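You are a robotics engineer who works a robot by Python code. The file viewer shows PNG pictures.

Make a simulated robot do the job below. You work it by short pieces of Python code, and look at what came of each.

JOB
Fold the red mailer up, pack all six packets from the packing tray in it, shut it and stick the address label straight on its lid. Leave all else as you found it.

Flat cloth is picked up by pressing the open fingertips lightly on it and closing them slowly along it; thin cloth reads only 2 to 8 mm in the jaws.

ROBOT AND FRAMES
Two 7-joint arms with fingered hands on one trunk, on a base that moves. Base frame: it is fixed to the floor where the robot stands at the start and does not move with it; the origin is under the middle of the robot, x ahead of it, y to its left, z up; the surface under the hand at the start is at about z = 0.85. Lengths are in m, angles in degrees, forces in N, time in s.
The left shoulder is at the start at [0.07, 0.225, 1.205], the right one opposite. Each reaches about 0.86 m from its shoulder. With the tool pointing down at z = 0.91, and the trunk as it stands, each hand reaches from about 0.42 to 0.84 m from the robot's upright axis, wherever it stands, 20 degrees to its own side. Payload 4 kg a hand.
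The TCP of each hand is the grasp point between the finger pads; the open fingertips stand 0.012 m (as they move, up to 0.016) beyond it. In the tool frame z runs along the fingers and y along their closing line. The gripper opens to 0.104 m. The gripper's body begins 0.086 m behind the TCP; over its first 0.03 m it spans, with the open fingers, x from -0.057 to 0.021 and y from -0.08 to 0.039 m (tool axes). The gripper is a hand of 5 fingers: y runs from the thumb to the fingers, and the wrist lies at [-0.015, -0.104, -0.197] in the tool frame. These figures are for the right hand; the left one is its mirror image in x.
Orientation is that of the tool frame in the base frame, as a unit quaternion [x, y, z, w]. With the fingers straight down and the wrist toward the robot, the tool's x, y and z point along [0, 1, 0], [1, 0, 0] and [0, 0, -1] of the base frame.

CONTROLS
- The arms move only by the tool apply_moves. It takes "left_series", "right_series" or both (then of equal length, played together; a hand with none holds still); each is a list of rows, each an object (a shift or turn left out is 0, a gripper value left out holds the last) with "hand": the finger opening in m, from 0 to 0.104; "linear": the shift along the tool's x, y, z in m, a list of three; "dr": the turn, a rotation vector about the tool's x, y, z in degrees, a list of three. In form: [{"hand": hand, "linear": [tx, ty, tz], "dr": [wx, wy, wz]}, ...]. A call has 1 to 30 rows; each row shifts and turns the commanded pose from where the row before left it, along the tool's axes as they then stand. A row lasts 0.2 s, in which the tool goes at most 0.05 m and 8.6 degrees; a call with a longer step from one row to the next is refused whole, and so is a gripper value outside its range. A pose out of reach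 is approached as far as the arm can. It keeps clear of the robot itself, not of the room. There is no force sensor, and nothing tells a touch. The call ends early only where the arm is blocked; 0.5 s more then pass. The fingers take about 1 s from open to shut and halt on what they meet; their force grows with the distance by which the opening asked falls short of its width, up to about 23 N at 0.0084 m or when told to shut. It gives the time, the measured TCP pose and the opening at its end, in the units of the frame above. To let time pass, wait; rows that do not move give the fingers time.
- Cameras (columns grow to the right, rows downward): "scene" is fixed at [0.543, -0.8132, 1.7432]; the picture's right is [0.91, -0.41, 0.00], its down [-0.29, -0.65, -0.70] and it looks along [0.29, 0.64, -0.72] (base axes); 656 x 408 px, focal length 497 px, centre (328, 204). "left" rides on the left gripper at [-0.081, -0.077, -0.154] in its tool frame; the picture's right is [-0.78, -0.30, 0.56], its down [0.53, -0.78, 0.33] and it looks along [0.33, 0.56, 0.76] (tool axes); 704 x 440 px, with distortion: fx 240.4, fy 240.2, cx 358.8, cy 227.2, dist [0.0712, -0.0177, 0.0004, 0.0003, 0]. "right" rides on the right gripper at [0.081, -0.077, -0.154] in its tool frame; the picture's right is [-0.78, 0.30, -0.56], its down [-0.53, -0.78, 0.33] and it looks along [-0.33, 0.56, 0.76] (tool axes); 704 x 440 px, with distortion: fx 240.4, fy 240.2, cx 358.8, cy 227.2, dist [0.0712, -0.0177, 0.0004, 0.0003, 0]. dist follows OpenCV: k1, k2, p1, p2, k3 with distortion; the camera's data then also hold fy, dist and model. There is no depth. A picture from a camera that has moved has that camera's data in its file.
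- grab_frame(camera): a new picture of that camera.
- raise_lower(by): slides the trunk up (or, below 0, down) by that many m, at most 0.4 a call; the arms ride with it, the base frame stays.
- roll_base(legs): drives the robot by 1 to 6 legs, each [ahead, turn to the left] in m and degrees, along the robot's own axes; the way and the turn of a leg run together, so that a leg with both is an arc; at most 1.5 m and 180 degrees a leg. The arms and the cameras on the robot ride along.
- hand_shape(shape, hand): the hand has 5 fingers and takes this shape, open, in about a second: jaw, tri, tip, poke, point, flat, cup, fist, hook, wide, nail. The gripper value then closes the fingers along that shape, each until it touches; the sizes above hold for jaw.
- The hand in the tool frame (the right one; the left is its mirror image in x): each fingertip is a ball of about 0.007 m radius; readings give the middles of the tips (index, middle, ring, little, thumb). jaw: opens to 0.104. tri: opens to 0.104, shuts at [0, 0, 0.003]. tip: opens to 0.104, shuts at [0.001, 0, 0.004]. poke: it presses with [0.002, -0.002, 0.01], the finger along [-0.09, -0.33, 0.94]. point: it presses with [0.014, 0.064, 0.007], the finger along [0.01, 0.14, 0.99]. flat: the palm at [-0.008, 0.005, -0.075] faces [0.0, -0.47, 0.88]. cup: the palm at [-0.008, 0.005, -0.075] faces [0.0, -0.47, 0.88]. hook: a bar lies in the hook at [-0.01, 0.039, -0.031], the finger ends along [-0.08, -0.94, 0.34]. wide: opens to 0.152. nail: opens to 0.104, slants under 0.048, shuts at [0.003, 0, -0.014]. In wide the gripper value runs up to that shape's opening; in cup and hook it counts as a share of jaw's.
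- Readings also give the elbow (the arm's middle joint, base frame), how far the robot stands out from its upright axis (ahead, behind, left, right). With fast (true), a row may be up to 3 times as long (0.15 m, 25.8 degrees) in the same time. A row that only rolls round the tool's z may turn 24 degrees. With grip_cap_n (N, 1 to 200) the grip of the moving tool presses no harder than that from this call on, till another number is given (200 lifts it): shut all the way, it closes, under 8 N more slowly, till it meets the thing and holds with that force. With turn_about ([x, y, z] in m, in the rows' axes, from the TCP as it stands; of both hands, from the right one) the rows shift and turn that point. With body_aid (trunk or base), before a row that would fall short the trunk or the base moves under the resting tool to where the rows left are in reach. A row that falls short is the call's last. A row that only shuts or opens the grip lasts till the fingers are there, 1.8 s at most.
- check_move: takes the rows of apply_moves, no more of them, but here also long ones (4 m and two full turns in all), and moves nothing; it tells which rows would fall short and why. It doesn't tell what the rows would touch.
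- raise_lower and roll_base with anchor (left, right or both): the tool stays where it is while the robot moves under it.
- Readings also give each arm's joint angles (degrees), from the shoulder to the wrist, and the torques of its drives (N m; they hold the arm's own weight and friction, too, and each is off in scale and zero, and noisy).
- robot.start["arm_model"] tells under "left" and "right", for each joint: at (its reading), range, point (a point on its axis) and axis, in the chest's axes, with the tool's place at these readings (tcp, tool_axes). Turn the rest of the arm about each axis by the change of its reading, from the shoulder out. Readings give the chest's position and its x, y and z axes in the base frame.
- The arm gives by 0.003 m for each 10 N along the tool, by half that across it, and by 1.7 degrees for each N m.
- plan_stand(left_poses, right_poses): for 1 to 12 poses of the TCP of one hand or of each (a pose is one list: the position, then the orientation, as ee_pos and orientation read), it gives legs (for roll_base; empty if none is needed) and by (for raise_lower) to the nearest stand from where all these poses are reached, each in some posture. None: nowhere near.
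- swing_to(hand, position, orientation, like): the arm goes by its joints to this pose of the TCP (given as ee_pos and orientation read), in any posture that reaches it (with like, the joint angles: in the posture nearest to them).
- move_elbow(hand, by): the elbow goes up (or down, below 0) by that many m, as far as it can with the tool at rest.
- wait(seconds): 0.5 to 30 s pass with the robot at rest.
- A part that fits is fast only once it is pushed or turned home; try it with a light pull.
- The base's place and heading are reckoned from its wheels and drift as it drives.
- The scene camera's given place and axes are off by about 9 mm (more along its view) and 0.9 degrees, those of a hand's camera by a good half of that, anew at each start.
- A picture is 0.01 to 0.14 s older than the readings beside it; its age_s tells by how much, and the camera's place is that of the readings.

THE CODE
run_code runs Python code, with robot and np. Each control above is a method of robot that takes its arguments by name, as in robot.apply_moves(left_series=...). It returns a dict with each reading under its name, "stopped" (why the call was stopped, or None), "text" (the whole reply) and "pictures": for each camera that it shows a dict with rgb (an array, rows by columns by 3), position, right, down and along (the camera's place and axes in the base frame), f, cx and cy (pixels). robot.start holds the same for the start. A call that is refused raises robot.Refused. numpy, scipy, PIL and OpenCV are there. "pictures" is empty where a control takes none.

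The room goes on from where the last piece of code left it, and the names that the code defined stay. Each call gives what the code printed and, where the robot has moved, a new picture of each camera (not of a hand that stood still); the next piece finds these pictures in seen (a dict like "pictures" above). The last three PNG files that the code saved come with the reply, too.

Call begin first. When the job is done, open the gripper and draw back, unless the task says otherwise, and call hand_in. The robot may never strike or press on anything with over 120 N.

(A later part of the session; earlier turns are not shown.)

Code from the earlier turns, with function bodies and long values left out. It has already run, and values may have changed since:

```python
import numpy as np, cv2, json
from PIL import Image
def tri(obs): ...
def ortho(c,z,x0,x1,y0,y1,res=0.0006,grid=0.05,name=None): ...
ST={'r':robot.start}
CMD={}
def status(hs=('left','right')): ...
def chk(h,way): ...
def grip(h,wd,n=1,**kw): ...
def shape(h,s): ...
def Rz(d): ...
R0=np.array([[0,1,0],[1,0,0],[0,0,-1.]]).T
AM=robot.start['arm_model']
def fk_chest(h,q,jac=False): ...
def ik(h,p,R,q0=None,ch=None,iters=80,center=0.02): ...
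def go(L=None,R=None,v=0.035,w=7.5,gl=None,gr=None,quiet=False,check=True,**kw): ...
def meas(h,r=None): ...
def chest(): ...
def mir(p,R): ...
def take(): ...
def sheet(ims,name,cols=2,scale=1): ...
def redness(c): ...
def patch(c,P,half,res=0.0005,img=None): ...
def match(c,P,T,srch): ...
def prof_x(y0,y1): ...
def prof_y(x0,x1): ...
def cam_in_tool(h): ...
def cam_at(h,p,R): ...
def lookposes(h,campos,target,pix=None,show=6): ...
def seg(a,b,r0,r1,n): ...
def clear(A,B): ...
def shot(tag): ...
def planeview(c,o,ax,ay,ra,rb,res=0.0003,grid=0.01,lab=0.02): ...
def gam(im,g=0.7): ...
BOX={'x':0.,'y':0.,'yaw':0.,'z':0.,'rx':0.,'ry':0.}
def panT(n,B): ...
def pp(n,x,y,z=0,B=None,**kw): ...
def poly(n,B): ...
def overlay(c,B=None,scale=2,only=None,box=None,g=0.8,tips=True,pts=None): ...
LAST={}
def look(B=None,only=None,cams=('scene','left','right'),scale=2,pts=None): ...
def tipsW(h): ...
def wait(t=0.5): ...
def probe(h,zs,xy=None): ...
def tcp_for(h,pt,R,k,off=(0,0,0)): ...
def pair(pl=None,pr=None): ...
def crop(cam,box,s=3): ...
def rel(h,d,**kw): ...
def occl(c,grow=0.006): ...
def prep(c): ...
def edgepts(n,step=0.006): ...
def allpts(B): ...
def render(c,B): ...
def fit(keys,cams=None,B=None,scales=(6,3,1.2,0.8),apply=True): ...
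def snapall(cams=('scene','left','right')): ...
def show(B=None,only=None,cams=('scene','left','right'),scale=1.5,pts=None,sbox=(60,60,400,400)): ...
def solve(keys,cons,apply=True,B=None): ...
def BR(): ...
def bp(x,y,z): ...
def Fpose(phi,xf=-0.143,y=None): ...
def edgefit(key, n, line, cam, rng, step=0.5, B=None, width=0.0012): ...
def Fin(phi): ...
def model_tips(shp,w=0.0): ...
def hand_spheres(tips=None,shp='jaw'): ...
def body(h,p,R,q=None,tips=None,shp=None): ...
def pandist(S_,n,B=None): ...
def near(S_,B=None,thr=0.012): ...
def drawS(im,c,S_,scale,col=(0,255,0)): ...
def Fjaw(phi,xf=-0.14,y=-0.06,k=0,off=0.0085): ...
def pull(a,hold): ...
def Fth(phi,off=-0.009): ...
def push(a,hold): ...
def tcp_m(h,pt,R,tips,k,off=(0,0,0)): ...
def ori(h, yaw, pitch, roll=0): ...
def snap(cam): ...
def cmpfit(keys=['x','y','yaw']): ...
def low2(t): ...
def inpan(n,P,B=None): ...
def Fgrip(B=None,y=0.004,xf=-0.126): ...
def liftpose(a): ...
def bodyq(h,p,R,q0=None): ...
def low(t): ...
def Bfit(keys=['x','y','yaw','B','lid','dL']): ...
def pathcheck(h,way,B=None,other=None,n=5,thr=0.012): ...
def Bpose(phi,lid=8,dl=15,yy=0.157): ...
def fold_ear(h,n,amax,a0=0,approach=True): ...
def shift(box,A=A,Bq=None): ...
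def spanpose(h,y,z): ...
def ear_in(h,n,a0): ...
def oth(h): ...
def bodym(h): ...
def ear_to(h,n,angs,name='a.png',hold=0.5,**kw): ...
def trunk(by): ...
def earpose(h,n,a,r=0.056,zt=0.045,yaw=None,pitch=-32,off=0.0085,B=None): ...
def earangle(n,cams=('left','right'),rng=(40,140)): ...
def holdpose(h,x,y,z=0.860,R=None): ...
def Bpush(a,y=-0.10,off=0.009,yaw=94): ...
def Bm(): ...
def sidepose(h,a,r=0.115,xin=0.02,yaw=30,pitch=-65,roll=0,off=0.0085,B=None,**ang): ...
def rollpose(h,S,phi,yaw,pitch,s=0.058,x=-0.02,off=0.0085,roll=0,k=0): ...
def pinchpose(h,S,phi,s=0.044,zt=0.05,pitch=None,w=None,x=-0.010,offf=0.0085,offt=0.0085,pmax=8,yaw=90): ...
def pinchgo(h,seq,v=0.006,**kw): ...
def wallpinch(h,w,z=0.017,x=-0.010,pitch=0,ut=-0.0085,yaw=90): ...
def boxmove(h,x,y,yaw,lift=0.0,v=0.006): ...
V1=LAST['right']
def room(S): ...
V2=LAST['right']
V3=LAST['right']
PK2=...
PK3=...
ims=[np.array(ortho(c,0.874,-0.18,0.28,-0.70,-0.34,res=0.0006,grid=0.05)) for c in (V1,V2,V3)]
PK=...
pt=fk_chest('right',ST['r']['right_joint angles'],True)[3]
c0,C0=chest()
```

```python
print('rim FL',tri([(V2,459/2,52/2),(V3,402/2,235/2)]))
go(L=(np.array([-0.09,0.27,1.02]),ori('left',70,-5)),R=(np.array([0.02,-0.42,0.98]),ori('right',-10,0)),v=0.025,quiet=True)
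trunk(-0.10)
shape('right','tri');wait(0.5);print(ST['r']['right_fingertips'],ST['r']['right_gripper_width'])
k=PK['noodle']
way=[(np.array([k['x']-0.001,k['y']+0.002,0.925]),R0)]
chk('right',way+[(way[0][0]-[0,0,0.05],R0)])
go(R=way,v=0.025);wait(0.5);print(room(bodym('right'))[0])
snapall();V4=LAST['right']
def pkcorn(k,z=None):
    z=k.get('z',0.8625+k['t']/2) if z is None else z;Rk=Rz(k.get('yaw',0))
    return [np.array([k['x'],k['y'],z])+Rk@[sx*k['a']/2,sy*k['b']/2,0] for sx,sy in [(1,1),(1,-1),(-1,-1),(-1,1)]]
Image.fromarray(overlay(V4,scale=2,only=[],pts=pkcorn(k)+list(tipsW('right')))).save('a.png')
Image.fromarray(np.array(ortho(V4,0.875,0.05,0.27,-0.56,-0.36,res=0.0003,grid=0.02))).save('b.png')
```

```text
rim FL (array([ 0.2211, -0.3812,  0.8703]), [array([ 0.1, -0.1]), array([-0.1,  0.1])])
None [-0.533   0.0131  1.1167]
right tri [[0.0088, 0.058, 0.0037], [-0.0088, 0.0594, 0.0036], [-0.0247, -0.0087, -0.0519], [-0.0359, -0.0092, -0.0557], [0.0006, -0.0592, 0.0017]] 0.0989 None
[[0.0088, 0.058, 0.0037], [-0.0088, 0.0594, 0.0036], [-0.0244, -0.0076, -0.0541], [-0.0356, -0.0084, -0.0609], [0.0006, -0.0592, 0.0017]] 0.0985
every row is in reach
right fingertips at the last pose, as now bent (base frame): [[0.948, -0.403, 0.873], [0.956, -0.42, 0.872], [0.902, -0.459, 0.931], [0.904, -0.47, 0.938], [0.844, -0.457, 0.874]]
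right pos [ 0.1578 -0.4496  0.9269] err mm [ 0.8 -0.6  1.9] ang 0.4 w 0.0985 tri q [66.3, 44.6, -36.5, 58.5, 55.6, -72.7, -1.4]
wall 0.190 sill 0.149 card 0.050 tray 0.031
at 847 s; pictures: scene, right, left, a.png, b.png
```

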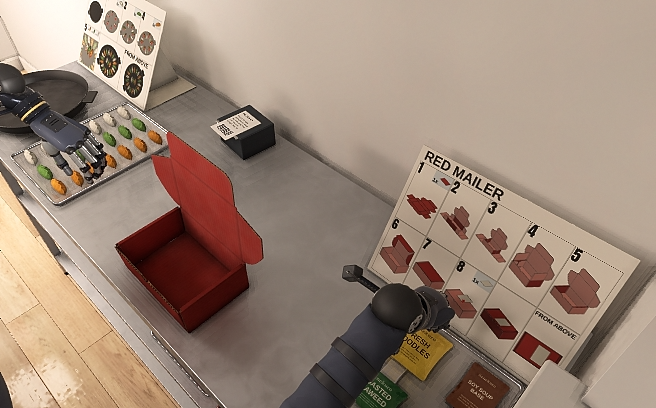

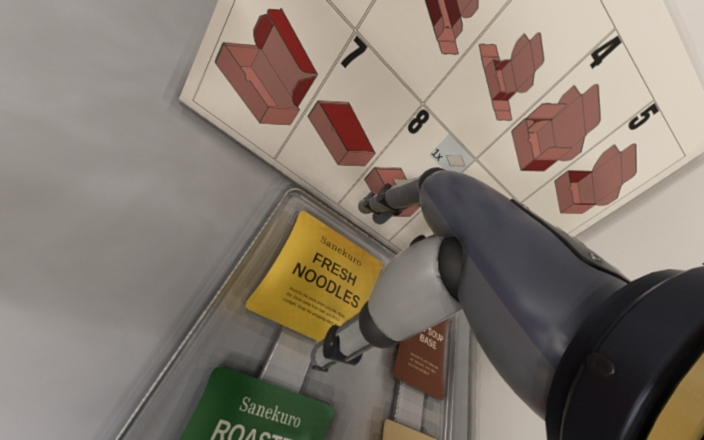

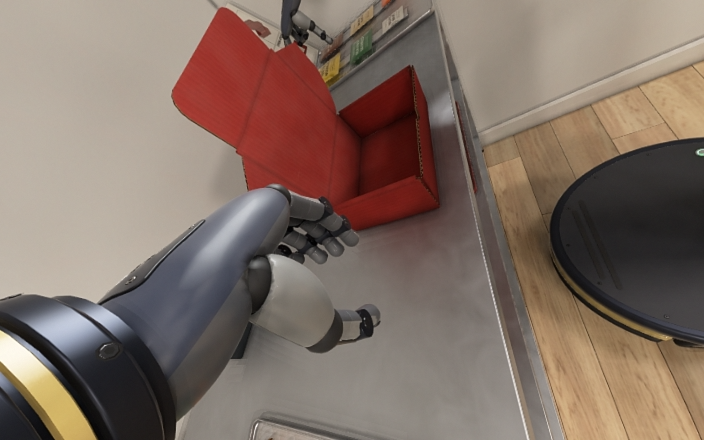

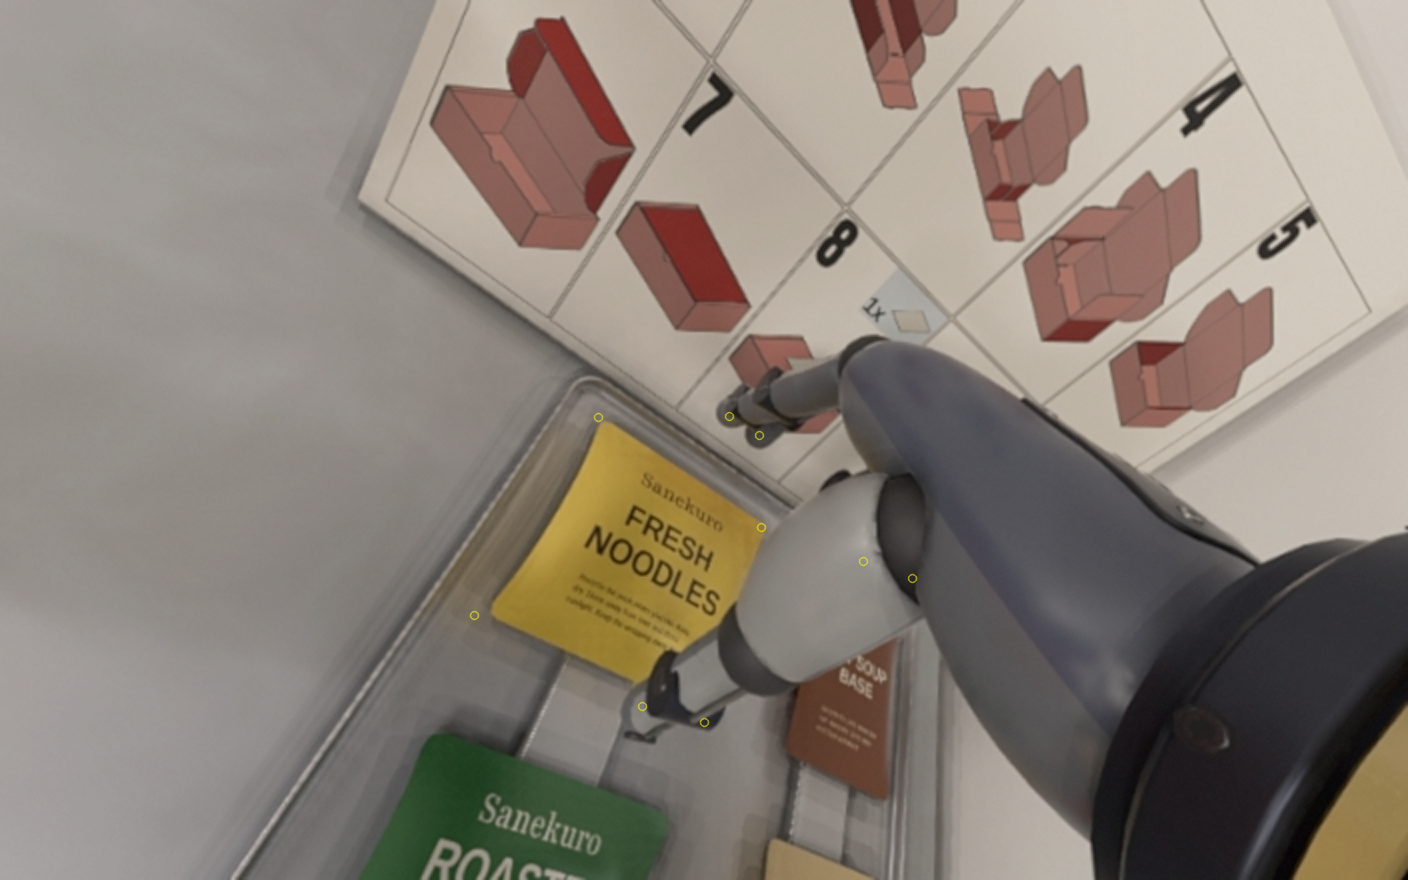

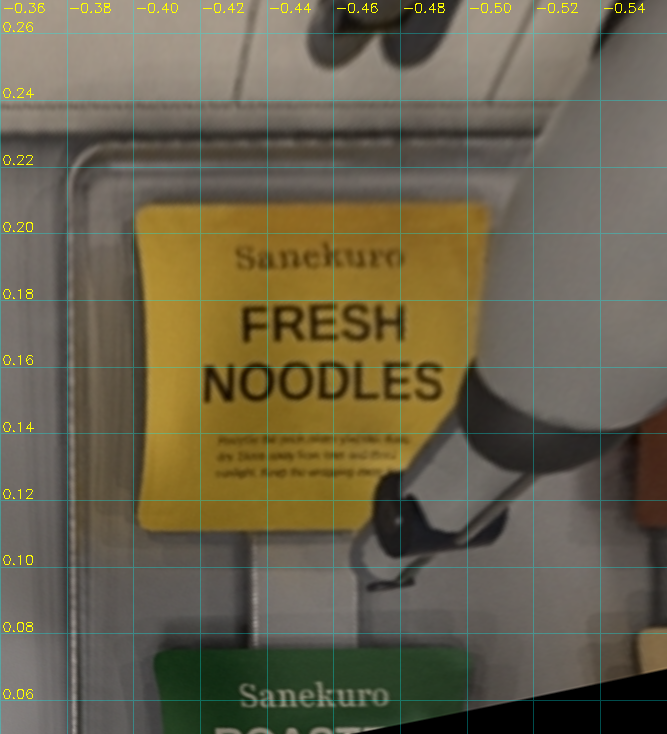

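```python
k.update(x=0.160,y=-0.4535)
go(R=(np.array([k['x']-0.0005,k['y'],0.892]),R0),v=0.008);wait(0.5)
snap('right');V5=LAST['right'];print(tipsW('right')[[0,1,4]])
Image.fromarray(overlay(V5,scale=4,only=[],pts=pkcorn(k)+list(tipsW('right')[[0,1,4]]),box=(220,150,460,400))).save('a.png')
Image.fromarray(np.array(ortho(V5,0.875,0.05,0.27,-0.56,-0.36,res=0.0003,grid=0.02))).save('b.png')
```

```text
right pos [ 0.1593 -0.4544  0.8936] err mm [-0.2 -0.9  1.6] ang 0.4 w 0.0985 tri q [63.3, 44.0, -36.2, 56.6, 55.6, -68.8, -2.8]
[[ 0.2174 -0.4457  0.8895]
 [ 0.2188 -0.4633  0.8897]
 [ 0.1002 -0.4538  0.892 ]]
at 848 s; pictures: scene, right, a.png, b.png
```

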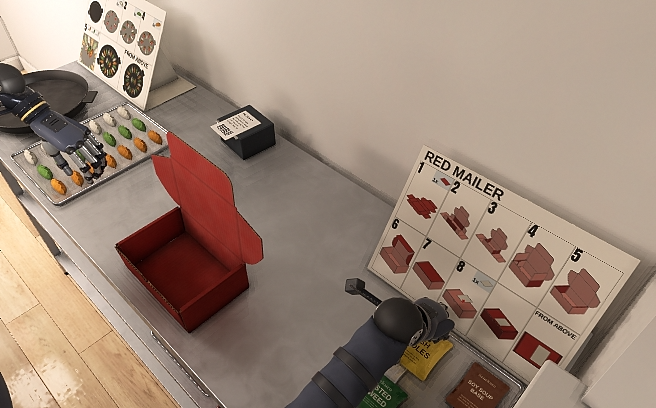

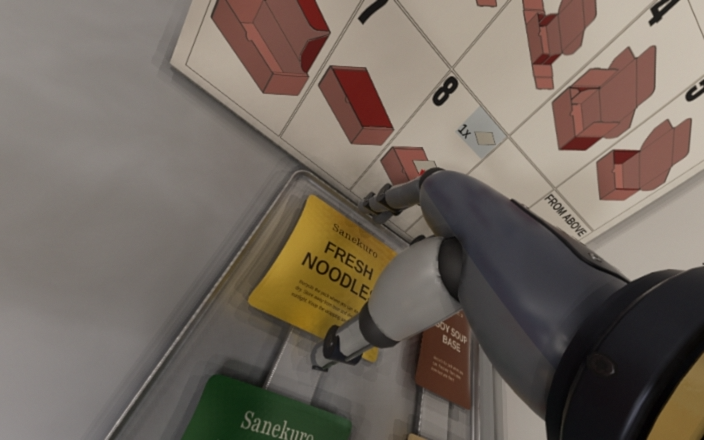

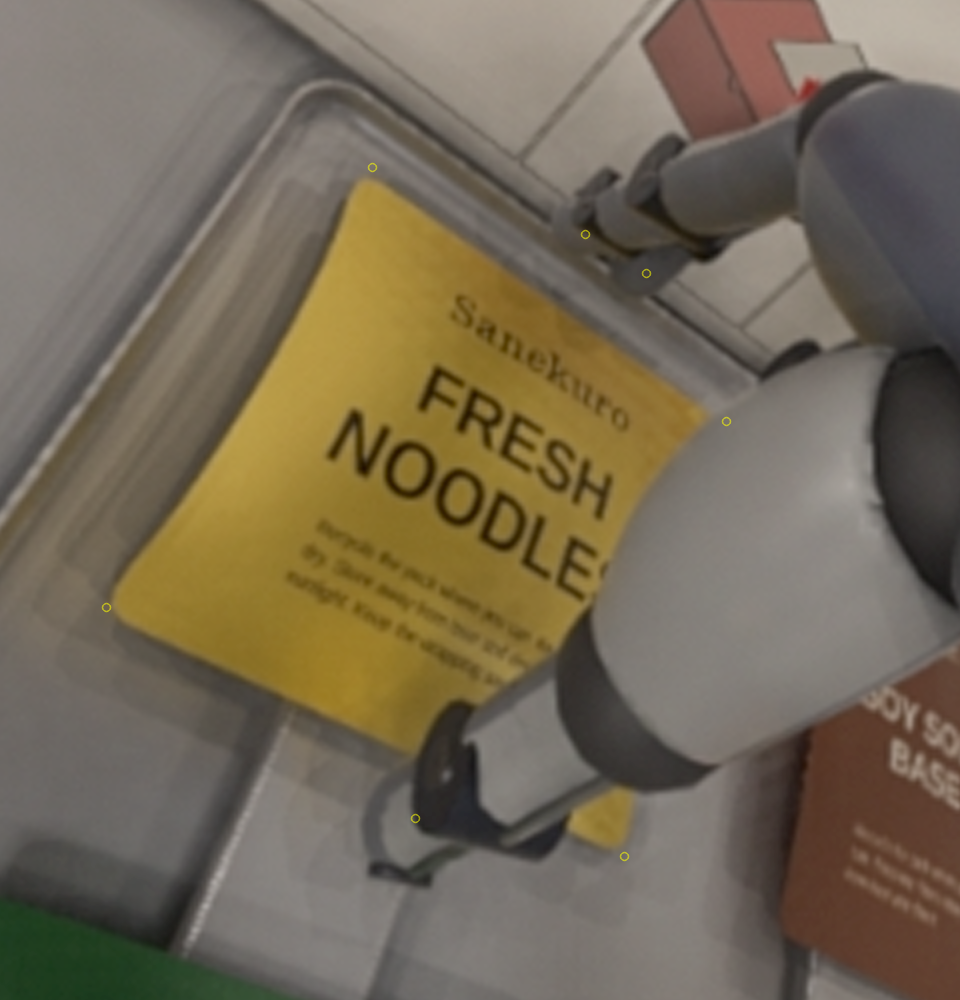

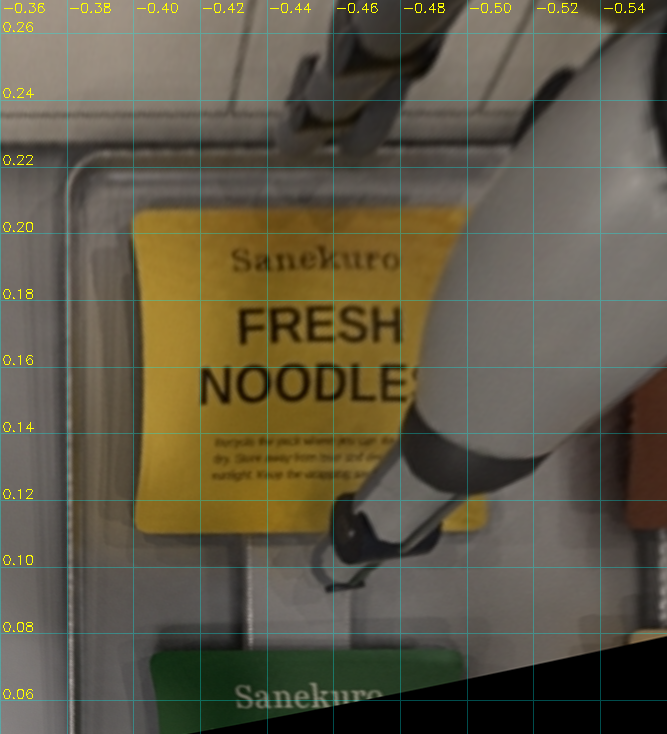

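```python
go(R=(np.array([0.159,-0.4525,0.8735]),R0),v=0.004);wait(0.5)
print(tipsW('right')[[0,1,4]])
grip('right',0.0,grip_cap_n=10);wait(0.5);status(['right']);print(tipsW('right')[[0,1,4]])
snap('right');Image.fromarray(overlay(LAST['right'],scale=3,only=[],pts=pkcorn(k),box=(220,150,460,400))).save('a.png')
rel('right',[0,0,0.02],v=0.005);wait(0.5)
snap('right');print(tipsW('right')[[0,1,4]])
Image.fromarray(overlay(LAST['right'],scale=3,only=[],pts=pkcorn(k,0.895),box=(220,150,460,400))).save('b.png')
```

```text
right pos [ 0.1583 -0.4524  0.8742] err mm [-0.7  0.1  0.7] ang 0.4 w 0.0985 tri q [61.2, 43.8, -36.1, 56.6, 55.4, -66.9, -2.8]
[[ 0.2163 -0.4435  0.8708]
 [ 0.2177 -0.4612  0.8704]
 [ 0.0991 -0.4517  0.8727]]
right pos [ 0.1585 -0.4525  0.8742] err mm [-0.5 -0.   0.7] ang 0.4 w 0.0887 tri q [61.3, 43.8, -36.1, 56.5, 55.4, -66.9, -2.8]
[[ 0.2134 -0.443   0.871 ]
 [ 0.213  -0.4611  0.8697]
 [ 0.1083 -0.4519  0.8719]]
right pos [ 0.159  -0.4525  0.8943] err mm [ 0.  -0.   0.8] ang 0.4 w 0.0886 tri q [63.0, 44.1, -35.9, 57.1, 55.3, -69.1, -2.5]
[[ 0.214  -0.4429  0.8908]
 [ 0.2135 -0.461   0.8895]
 [ 0.1089 -0.4518  0.8917]]
at 853 s; pictures: scene, right, a.png, b.png
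```

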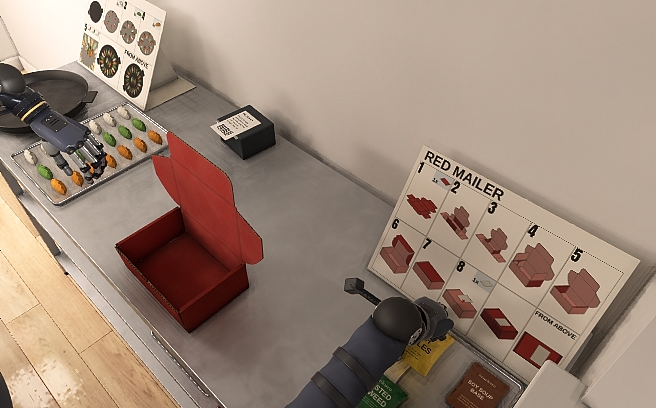

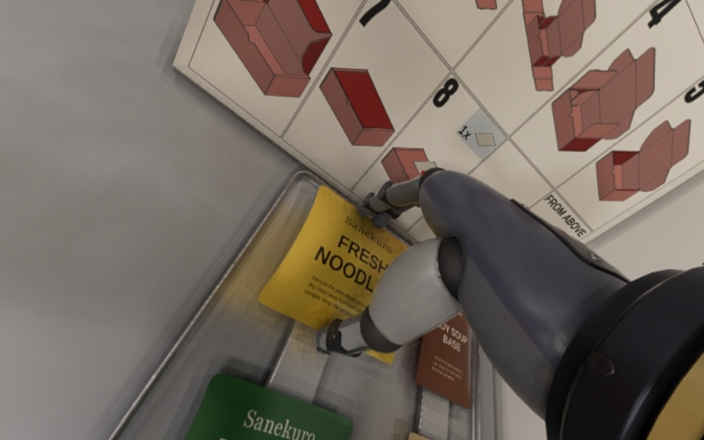

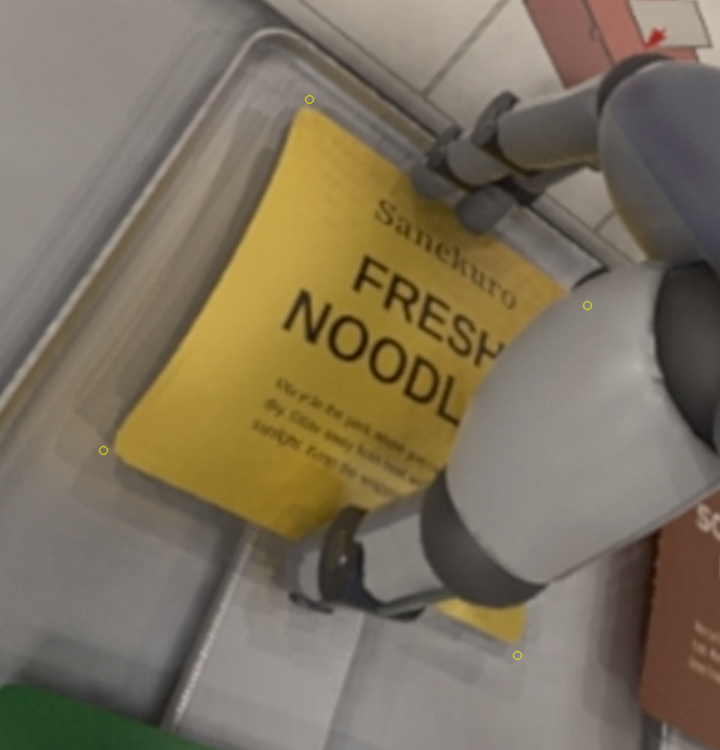

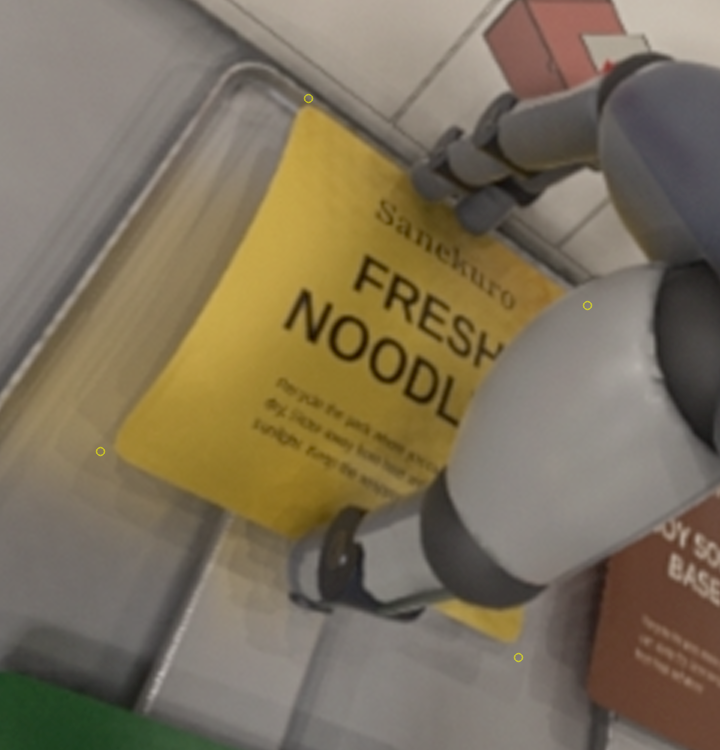

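```python
Rb=BR()@R0
def carryway(xb,yb,zc=0.972,R=None,Rb=None):
    p,R_=CMD['right'];Rb=BR()@R0 if Rb is None else Rb
    return [(np.array([p[0]-0.005,p[1],0.93]),R_),(np.array([min(p[0],0.03),-0.37,zc-0.01]),ori('right',5,0)),(np.array([-0.058,-0.24,zc]),ori('right',5,0)),(bp(xb-0.012,yb,zc),Rb),(bp(xb,yb,zc-0.01),Rb)]
way=carryway(-0.004,0.044)
pathcheck('right',way,thr=0.008,other=bodym('left'));chk('right',way+[(bp(-0.004,0.044,0.865),Rb)])
S=bodyq('right',bp(-0.004,0.044,0.865),Rb)[0];print(near(S,thr=0.015))
```

```text
t0.6 [-0.058 -0.065  0.972] ik 0.000 3 [] 0.202
  t0.8 [-0.058 -0.007  0.972] ik 0.000 1 [] 0.145
  t1.0 [-0.058  0.051  0.972] ik 0.000 1 [] 0.090
  t0.2 [-0.056  0.051  0.97 ] ik 0.000 2 [] 0.089
every row is in reach
right fingertips at the last pose, as now bent (base frame): [[0.565, -0.023, 0.859], [0.571, -0.04, 0.859], [0.523, -0.076, 0.929], [0.526, -0.088, 0.934], [0.471, -0.071, 0.86]]
['base 1#44', 'F 12#70', 'table 5#44']
at 853 s; pictures: scene
```

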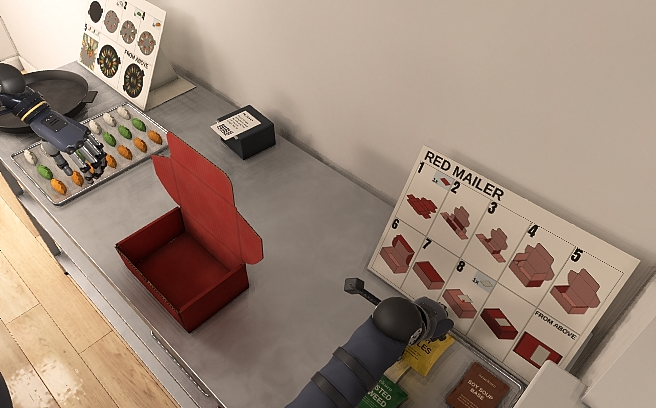

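```python
go(R=way,v=0.025);wait(0.5)
snapall();fit(['x','y','yaw'],scales=(3,1))
print(inpan('base',tipsW('right')[[0,1,4]]))
go(R=(bp(-0.004,0.044,0.89),Rb),v=0.012);wait(0.5)
snapall();fit(['x','y','yaw'],scales=(3,1))
show(cams=('left','right'))
```

```text
right pos [-0.0456  0.0505  0.9605] err mm [ 0.4 -0.5 -1.5] ang 0.5 w 0.0886 tri q [91.2, 12.8, -84.2, 108.6, 56.1, -97.6, 90.7]
fit x=-0.0411(0.0001) y=0.0082(0.0002) yaw=-0.2(0.1) med res 0.78 n 558
[[ 0.0502  0.0514  0.1052]
 [ 0.0503  0.0337  0.105 ]
 [-0.0542  0.0426  0.1065]]
right pos [-0.0444  0.0516  0.8886] err mm [ 0.5 -0.6 -1.4] ang 0.4 w 0.0876 tri q [84.3, 13.0, -90.4, 108.5, 47.6, -93.0, 93.4]
fit x=-0.0402(0.0002) y=0.0088(0.0002) yaw=-0.5(0.1) med res 0.95 n 543
at 863 s; pictures: scene, right, a.png, b.png
```

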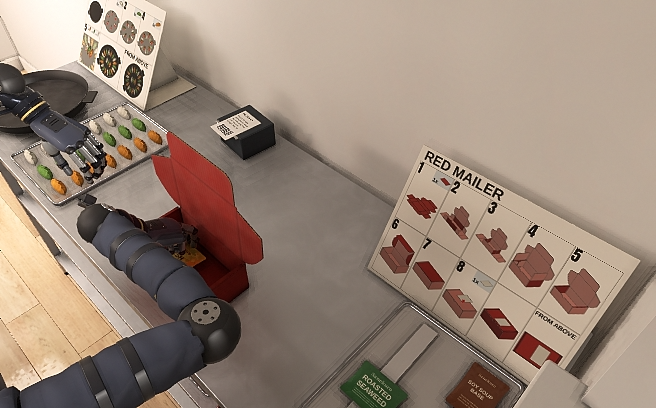

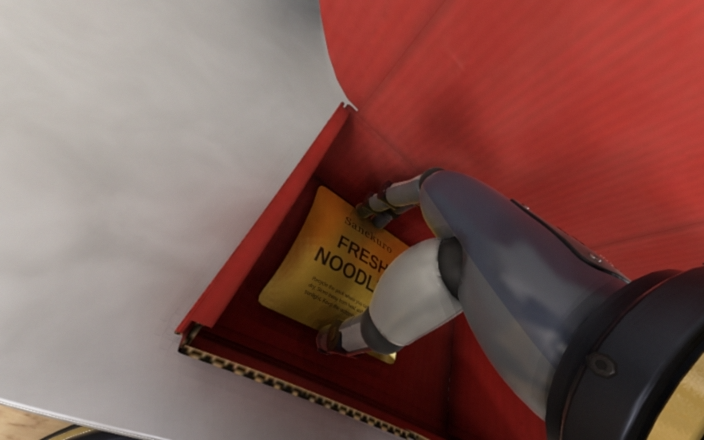

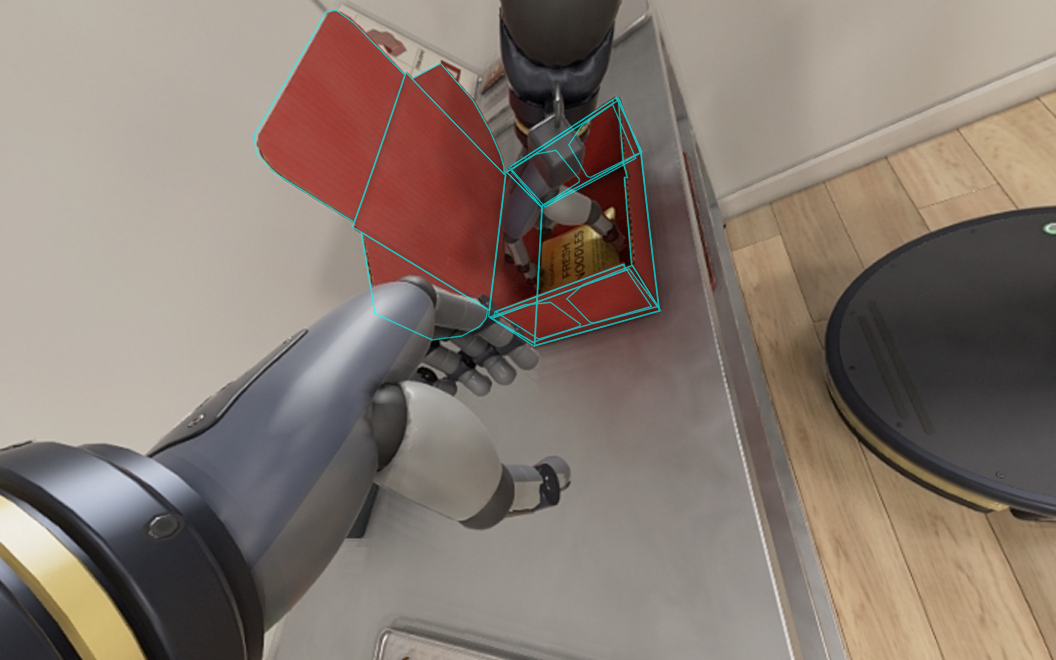

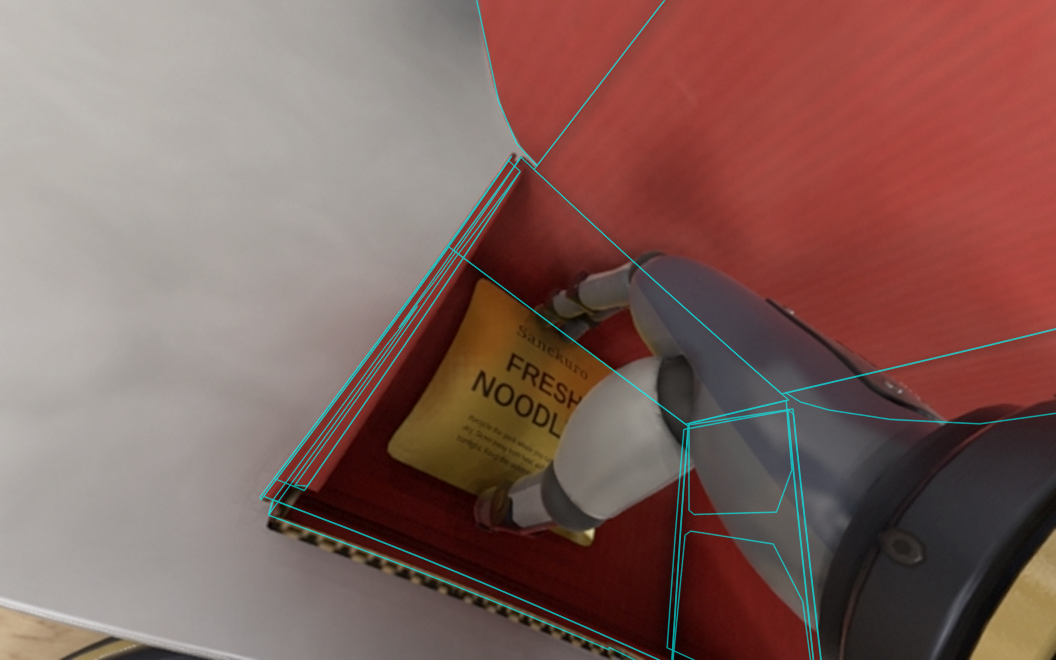

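```python
go(R=(bp(-0.007,0.043,0.8662),Rb),v=0.006);wait(0.5)
grip('right',0.099);wait(0.5)
p=CMD['right'][0]
go(R=[(p+[-0.001,0,0.03],Rb),(p+[-0.004,0,0.10],Rb)],v=0.012);wait(0.5)
snapall();fit(['x','y','yaw'],scales=(3,1))
def boxortho(c,z,name=None,res=0.0003):
    return np.array(ortho(c,z,BOX['x']-0.1,BOX['x']+0.1,BOX['y']-0.13,BOX['y']+0.13,res=res,grid=0.05))
Image.fromarray(gam(boxortho(LAST['right'],0.8645),0.7)).save('a.png')
Image.fromarray(overlay(LAST['left'],scale=1.5,only=[])).save('b.png')
```

```text
right pos [-0.0474  0.0505  0.8672] err mm [-0.5 -1.4  1. ] ang 0.3 w 0.0887 tri q [82.9, 13.0, -92.8, 108.3, 45.2, -91.2, 94.8]
right pos [-0.0521  0.0519  0.9649] err mm [-1.2  0.  -1.3] ang 0.4 w 0.0972 tri q [91.6, 12.5, -83.7, 109.3, 56.7, -98.4, 91.3]
fit x=-0.0409(0.0001) y=0.0090(0.0002) yaw=-0.2(0.1) med res 0.74 n 646
at 869 s; pictures: scene, right, a.png, b.png
```

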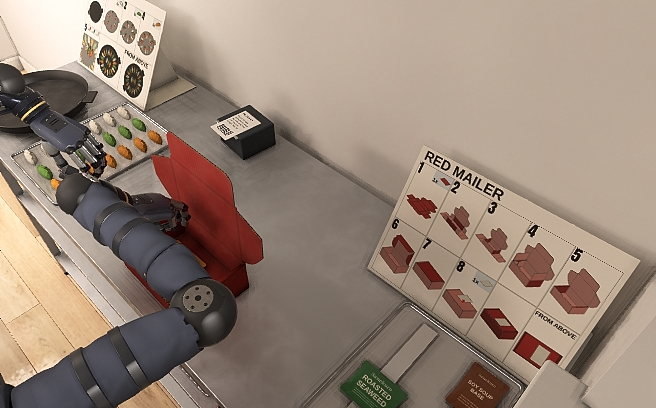

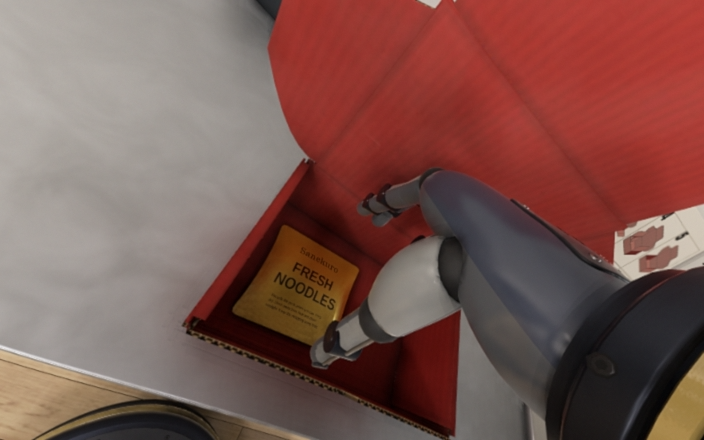

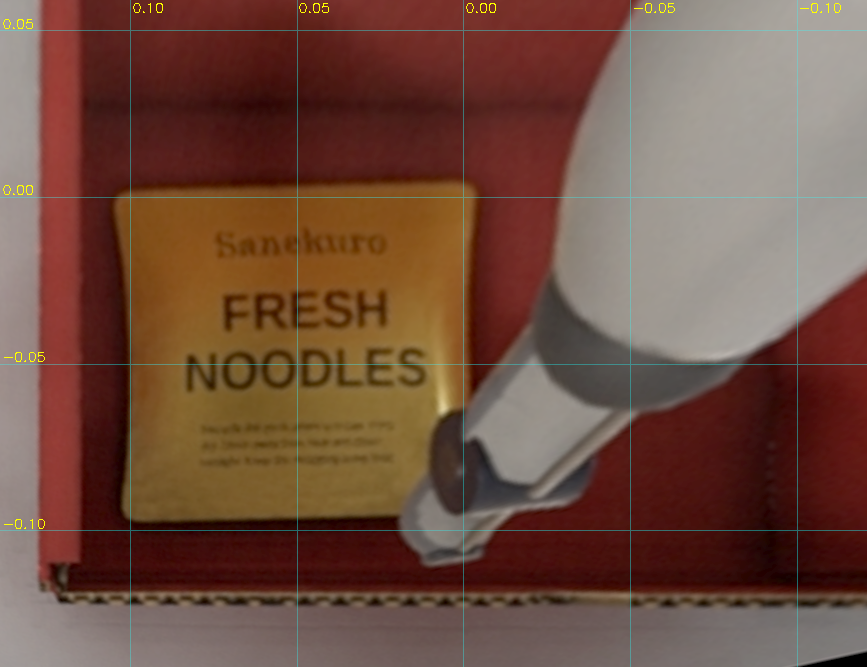

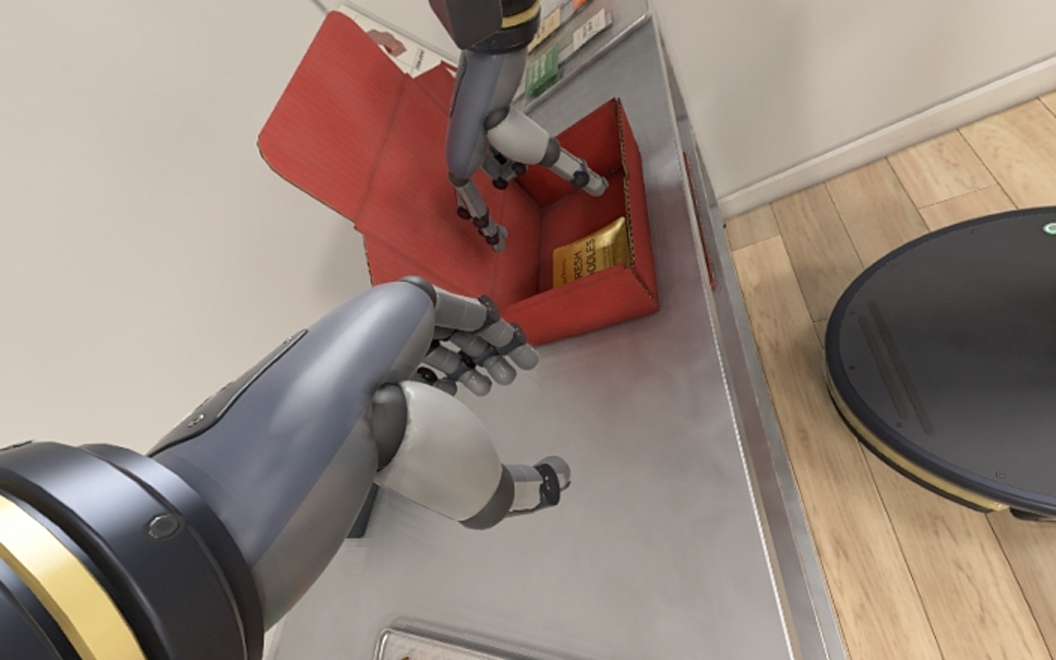

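```python
def hover(n,R,z=0.895,w=None):
    k=PK[n];p,R_=CMD['right'];Rm=ori('right',5,0)
    way=[(np.array([-0.06,p[1]-0.01,0.972]),R_),(np.array([-0.058,-0.24,0.972]),Rm),(np.array([min(k['x'],0.03),-0.40,0.96]),R)]
    go(R=way,v=0.03,quiet=True,gr=w);print(room(bodym('right'))[0])
    for p_ in [np.array([k['x'],max(k['y'],-0.53),0.935]),np.array([k['x'],k['y'],0.925])]:
        S,e,mg=bodyq('right',p_,R);t,m=room(S)
        if m<0.012: raise RuntimeError('room '+t)
        go(R=(p_,R),v=0.02,quiet=True);print(room(bodym('right'))[0])
    go(R=(np.array([k['x'],k['y'],z]),R),v=0.01);wait(0.5);print(room(bodym('right'))[0])
    pklook(n)
def pklook(n,z=None,name='a.png'):
    k=PK[n];z=z or 0.8625+k['t']/2;snap('right');c=LAST['right'];t=tipsW('right')[[0,1,4]];print(t)
    res=0.0002;x0,x1,y0,y1=k['x']-0.08,k['x']+0.08,k['y']-0.07,k['y']+0.07
    im=np.array(ortho(c,z,x0,x1,y0,y1,res=res,grid=0.02)).copy()
    f=lambda P:(int((y1-P[1])/res),int((x1-P[0])/res))
    cv2.polylines(im,[np.array([f(P) for P in pkcorn(k)])],True,(255,0,255),1)
    for P in t: cv2.circle(im,f(P),int(0.007/res),(255,255,0),1)
    Image.fromarray(im).save(name)
PK['soy'].update(x=0.160,y=-0.588)
Rs=ori('right',0,0,-6)
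hover('soy',Rs,w=0.104)
```

```text
wall 0.116 sill 0.074 card 0.178 tray 0.065
wall 0.126 sill 0.082 card 0.052 tray 0.041
wall 0.068 sill 0.024 card 0.047 tray 0.031
right pos [ 0.1611 -0.5897  0.8979] err mm [ 1.1 -1.7  2.9] ang 0.4 w 0.0974 tri q [85.1, 38.5, -64.5, 9.9, 83.3, -55.8, -37.6]
wall 0.067 sill 0.026 card 0.034 tray 0.002
[[ 0.2203 -0.5815  0.8938]
 [ 0.2202 -0.5989  0.8944]
 [ 0.1017 -0.5896  0.8978]]
at 879 s; pictures: scene, right, a.png
```

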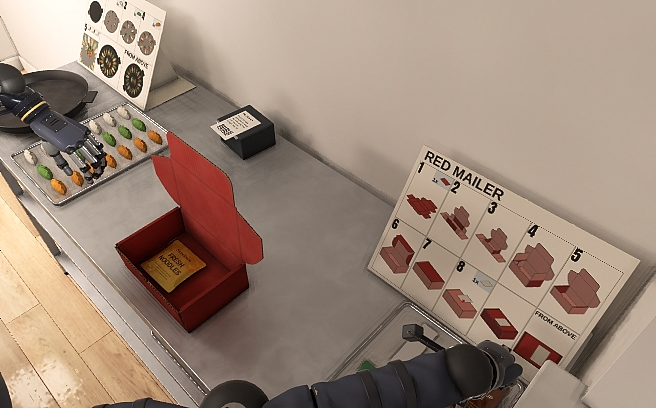

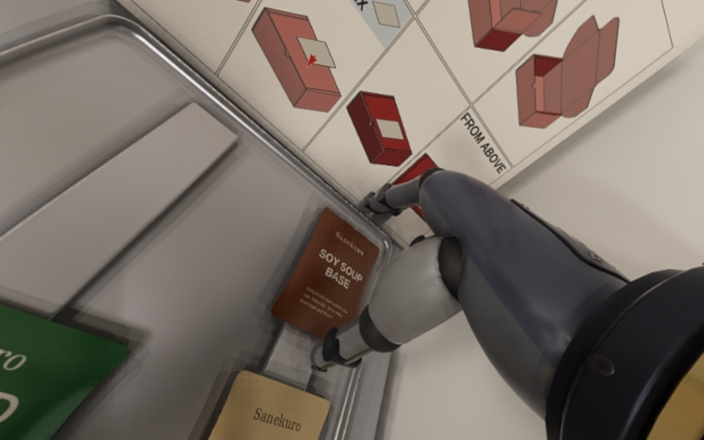

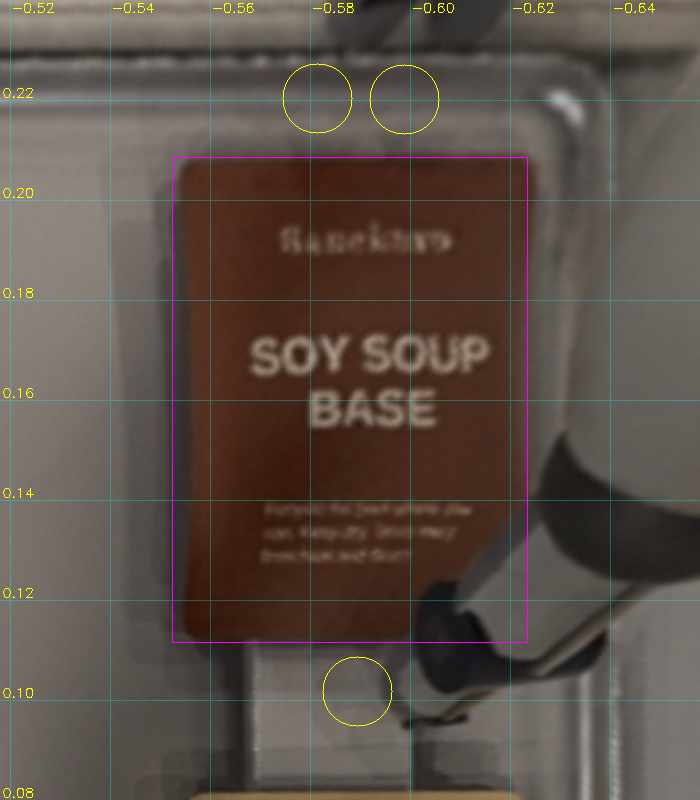

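```python
def take(n,R,x,y,z,cap=10):
    go(R=(np.array([x,y,z]),R),v=0.004);wait(0.5);print(tipsW('right')[[0,1,4]])
    grip('right',0.0,grip_cap_n=cap);wait(0.5);status(['right']);print(tipsW('right')[[0,1,4]])
    PK[n]['zg']=meas('right')[0][2];PK[n]['w']=ST['r']['right_gripper_width']
    snap('right');a=overlay(LAST['right'],scale=3,only=[],box=(220,150,460,400))
    rel('right',[-0.002,0.002,0.025],v=0.005);wait(0.5);snap('right')
    Image.fromarray(np.concatenate([a,overlay(LAST['right'],scale=3,only=[],box=(220,150,460,400))],1)).save('a.png')
take('soy',Rs,0.159,-0.588,0.8725)
```

```text
right pos [ 0.1583 -0.5885  0.8755] err mm [-0.7 -0.5  3. ] ang 0.4 w 0.0974 tri q [83.2, 38.3, -64.7, 9.4, 84.9, -54.0, -38.5]
[[ 0.2176 -0.58    0.8713]
 [ 0.2174 -0.5975  0.8719]
 [ 0.099  -0.5881  0.8753]]
right pos [ 0.16   -0.5882  0.8755] err mm [ 1.  -0.2  3. ] ang 0.4 w 0.0904 tri q [83.3, 38.3, -64.8, 9.4, 84.8, -54.1, -38.4]
[[ 0.2128 -0.58    0.8706]
 [ 0.2142 -0.5974  0.8725]
 [ 0.1097 -0.5884  0.8723]]
right pos [ 0.1575 -0.5859  0.9011] err mm [0.5 0.1 3.6] ang 0.4 w 0.0523 tri q [84.3, 43.7, -70.5, 20.7, 85.9, -56.1, -30.5]
at 887 s; pictures: scene, right, a.png
```

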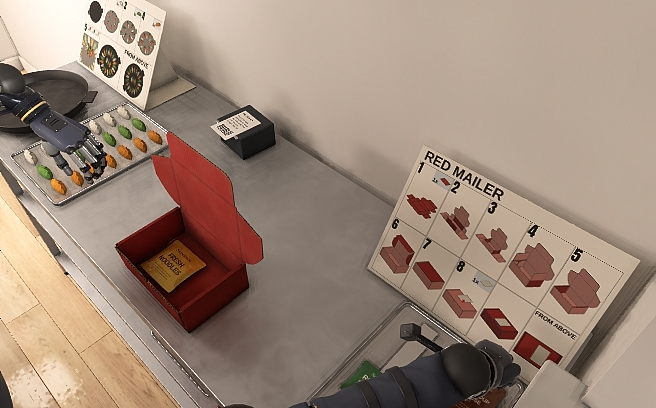

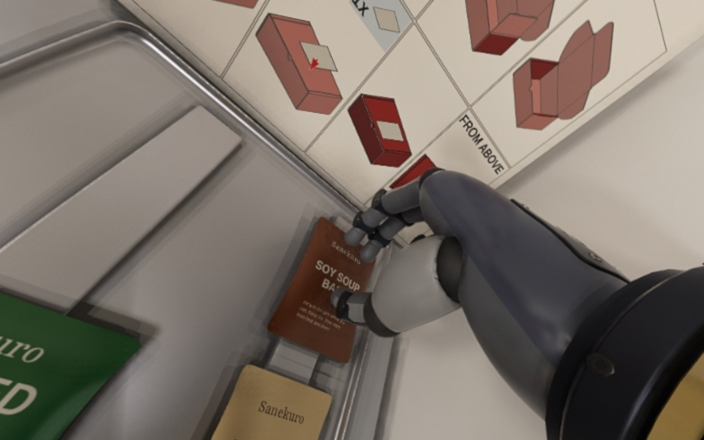

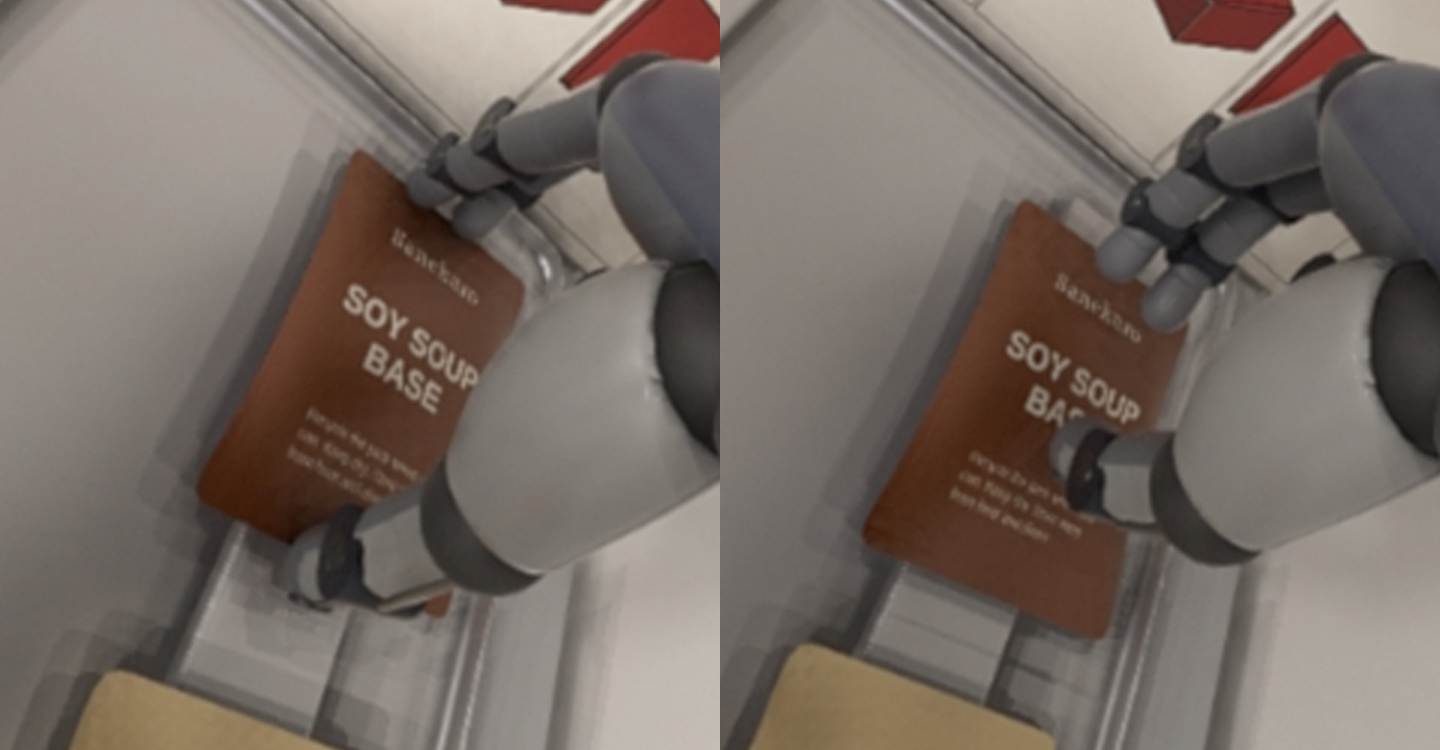

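```python
grip('right',0.104);wait(0.5)
Rs=ori('right',0,1.2,-4)
go(R=(np.array([0.158,-0.588,0.893]),Rs),v=0.006);wait(0.5);print(room(bodym('right'))[0])
pklook('soy',z=0.871)
```

```text
right pos [ 0.157  -0.5892  0.8965] err mm [-1.  -1.2  3.5] ang 1.2 w 0.1033 tri q [86.1, 38.5, -68.7, 8.9, 88.0, -56.7, -38.1]
wall 0.068 sill 0.025 card 0.037 tray 0.003
[[ 0.2177 -0.5788  0.8948]
 [ 0.2179 -0.5967  0.8962]
 [ 0.0996 -0.5871  0.8977]]
at 891 s; pictures: scene, right, a.png
```

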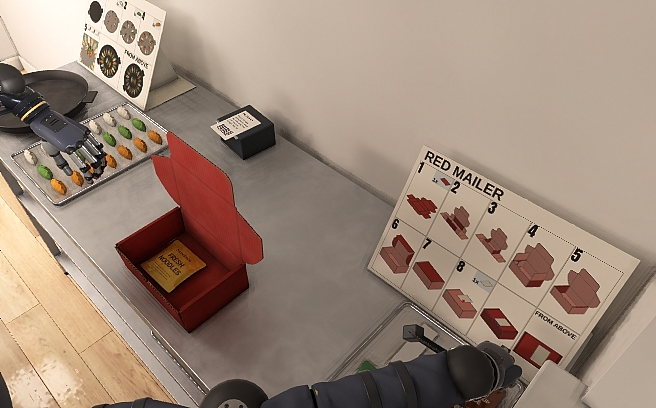

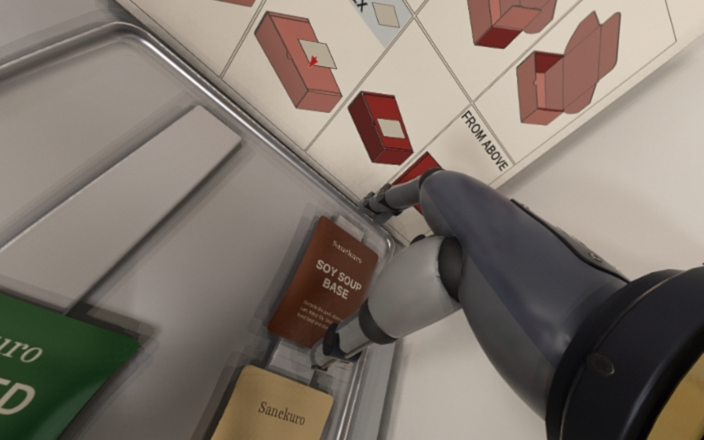

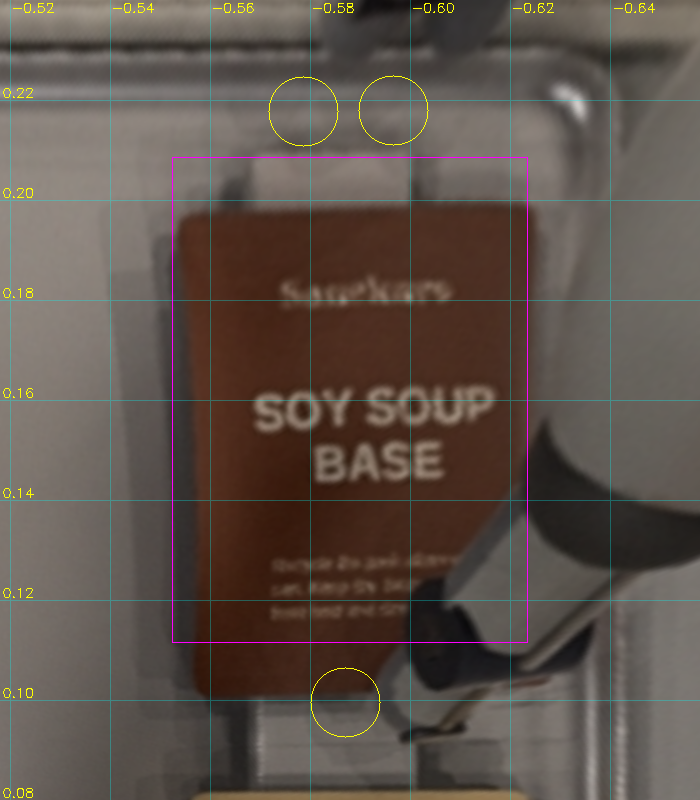

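```python
PK['soy'].update(x=0.150,y=-0.591)
Rs=ori('right',0,1.5,-4)
go(R=(np.array([0.1495,-0.589,0.89]),Rs),v=0.005);wait(0.5);print(tipsW('right')[[0,1,4]])
for z in [0.878,0.874,0.872,0.870,0.868,0.866]:
    go(R=(np.array([0.1495,-0.589,z]),Rs),v=0.004,quiet=True,check=False);wait(0.5)
    t=tipsW('right')[[0,1,4]];e=meas('right')[0]-CMD['right'][0]
    print(z,np.round(e*1000,1),t[:,0],t[:,2],ST['r']['right_joint torques'])
    if e[2]>0.0055: break
snap('right');Image.fromarray(overlay(LAST['right'],scale=4,only=[],box=(240,170,440,400))).save('a.png')
```

```text
right pos [ 0.1499 -0.5884  0.8953] err mm [0.4 0.6 5.3] ang 1.7 w 0.1033 tri q [83.4, 45.0, -69.8, 22.3, 85.9, -56.8, -30.2]
[[ 0.2089 -0.5798  0.8904]
 [ 0.2092 -0.5977  0.8919]
 [ 0.0909 -0.5886  0.894 ]]
0.878 [-0.8 -0.9  5.7] [0.2079 0.2082 0.0899] [0.8789 0.8804 0.8825] [17.58, 0.31, 2.24, 0.81, 0.12, 0.48, -0.09]
at 894 s; pictures: scene, right, a.png
```

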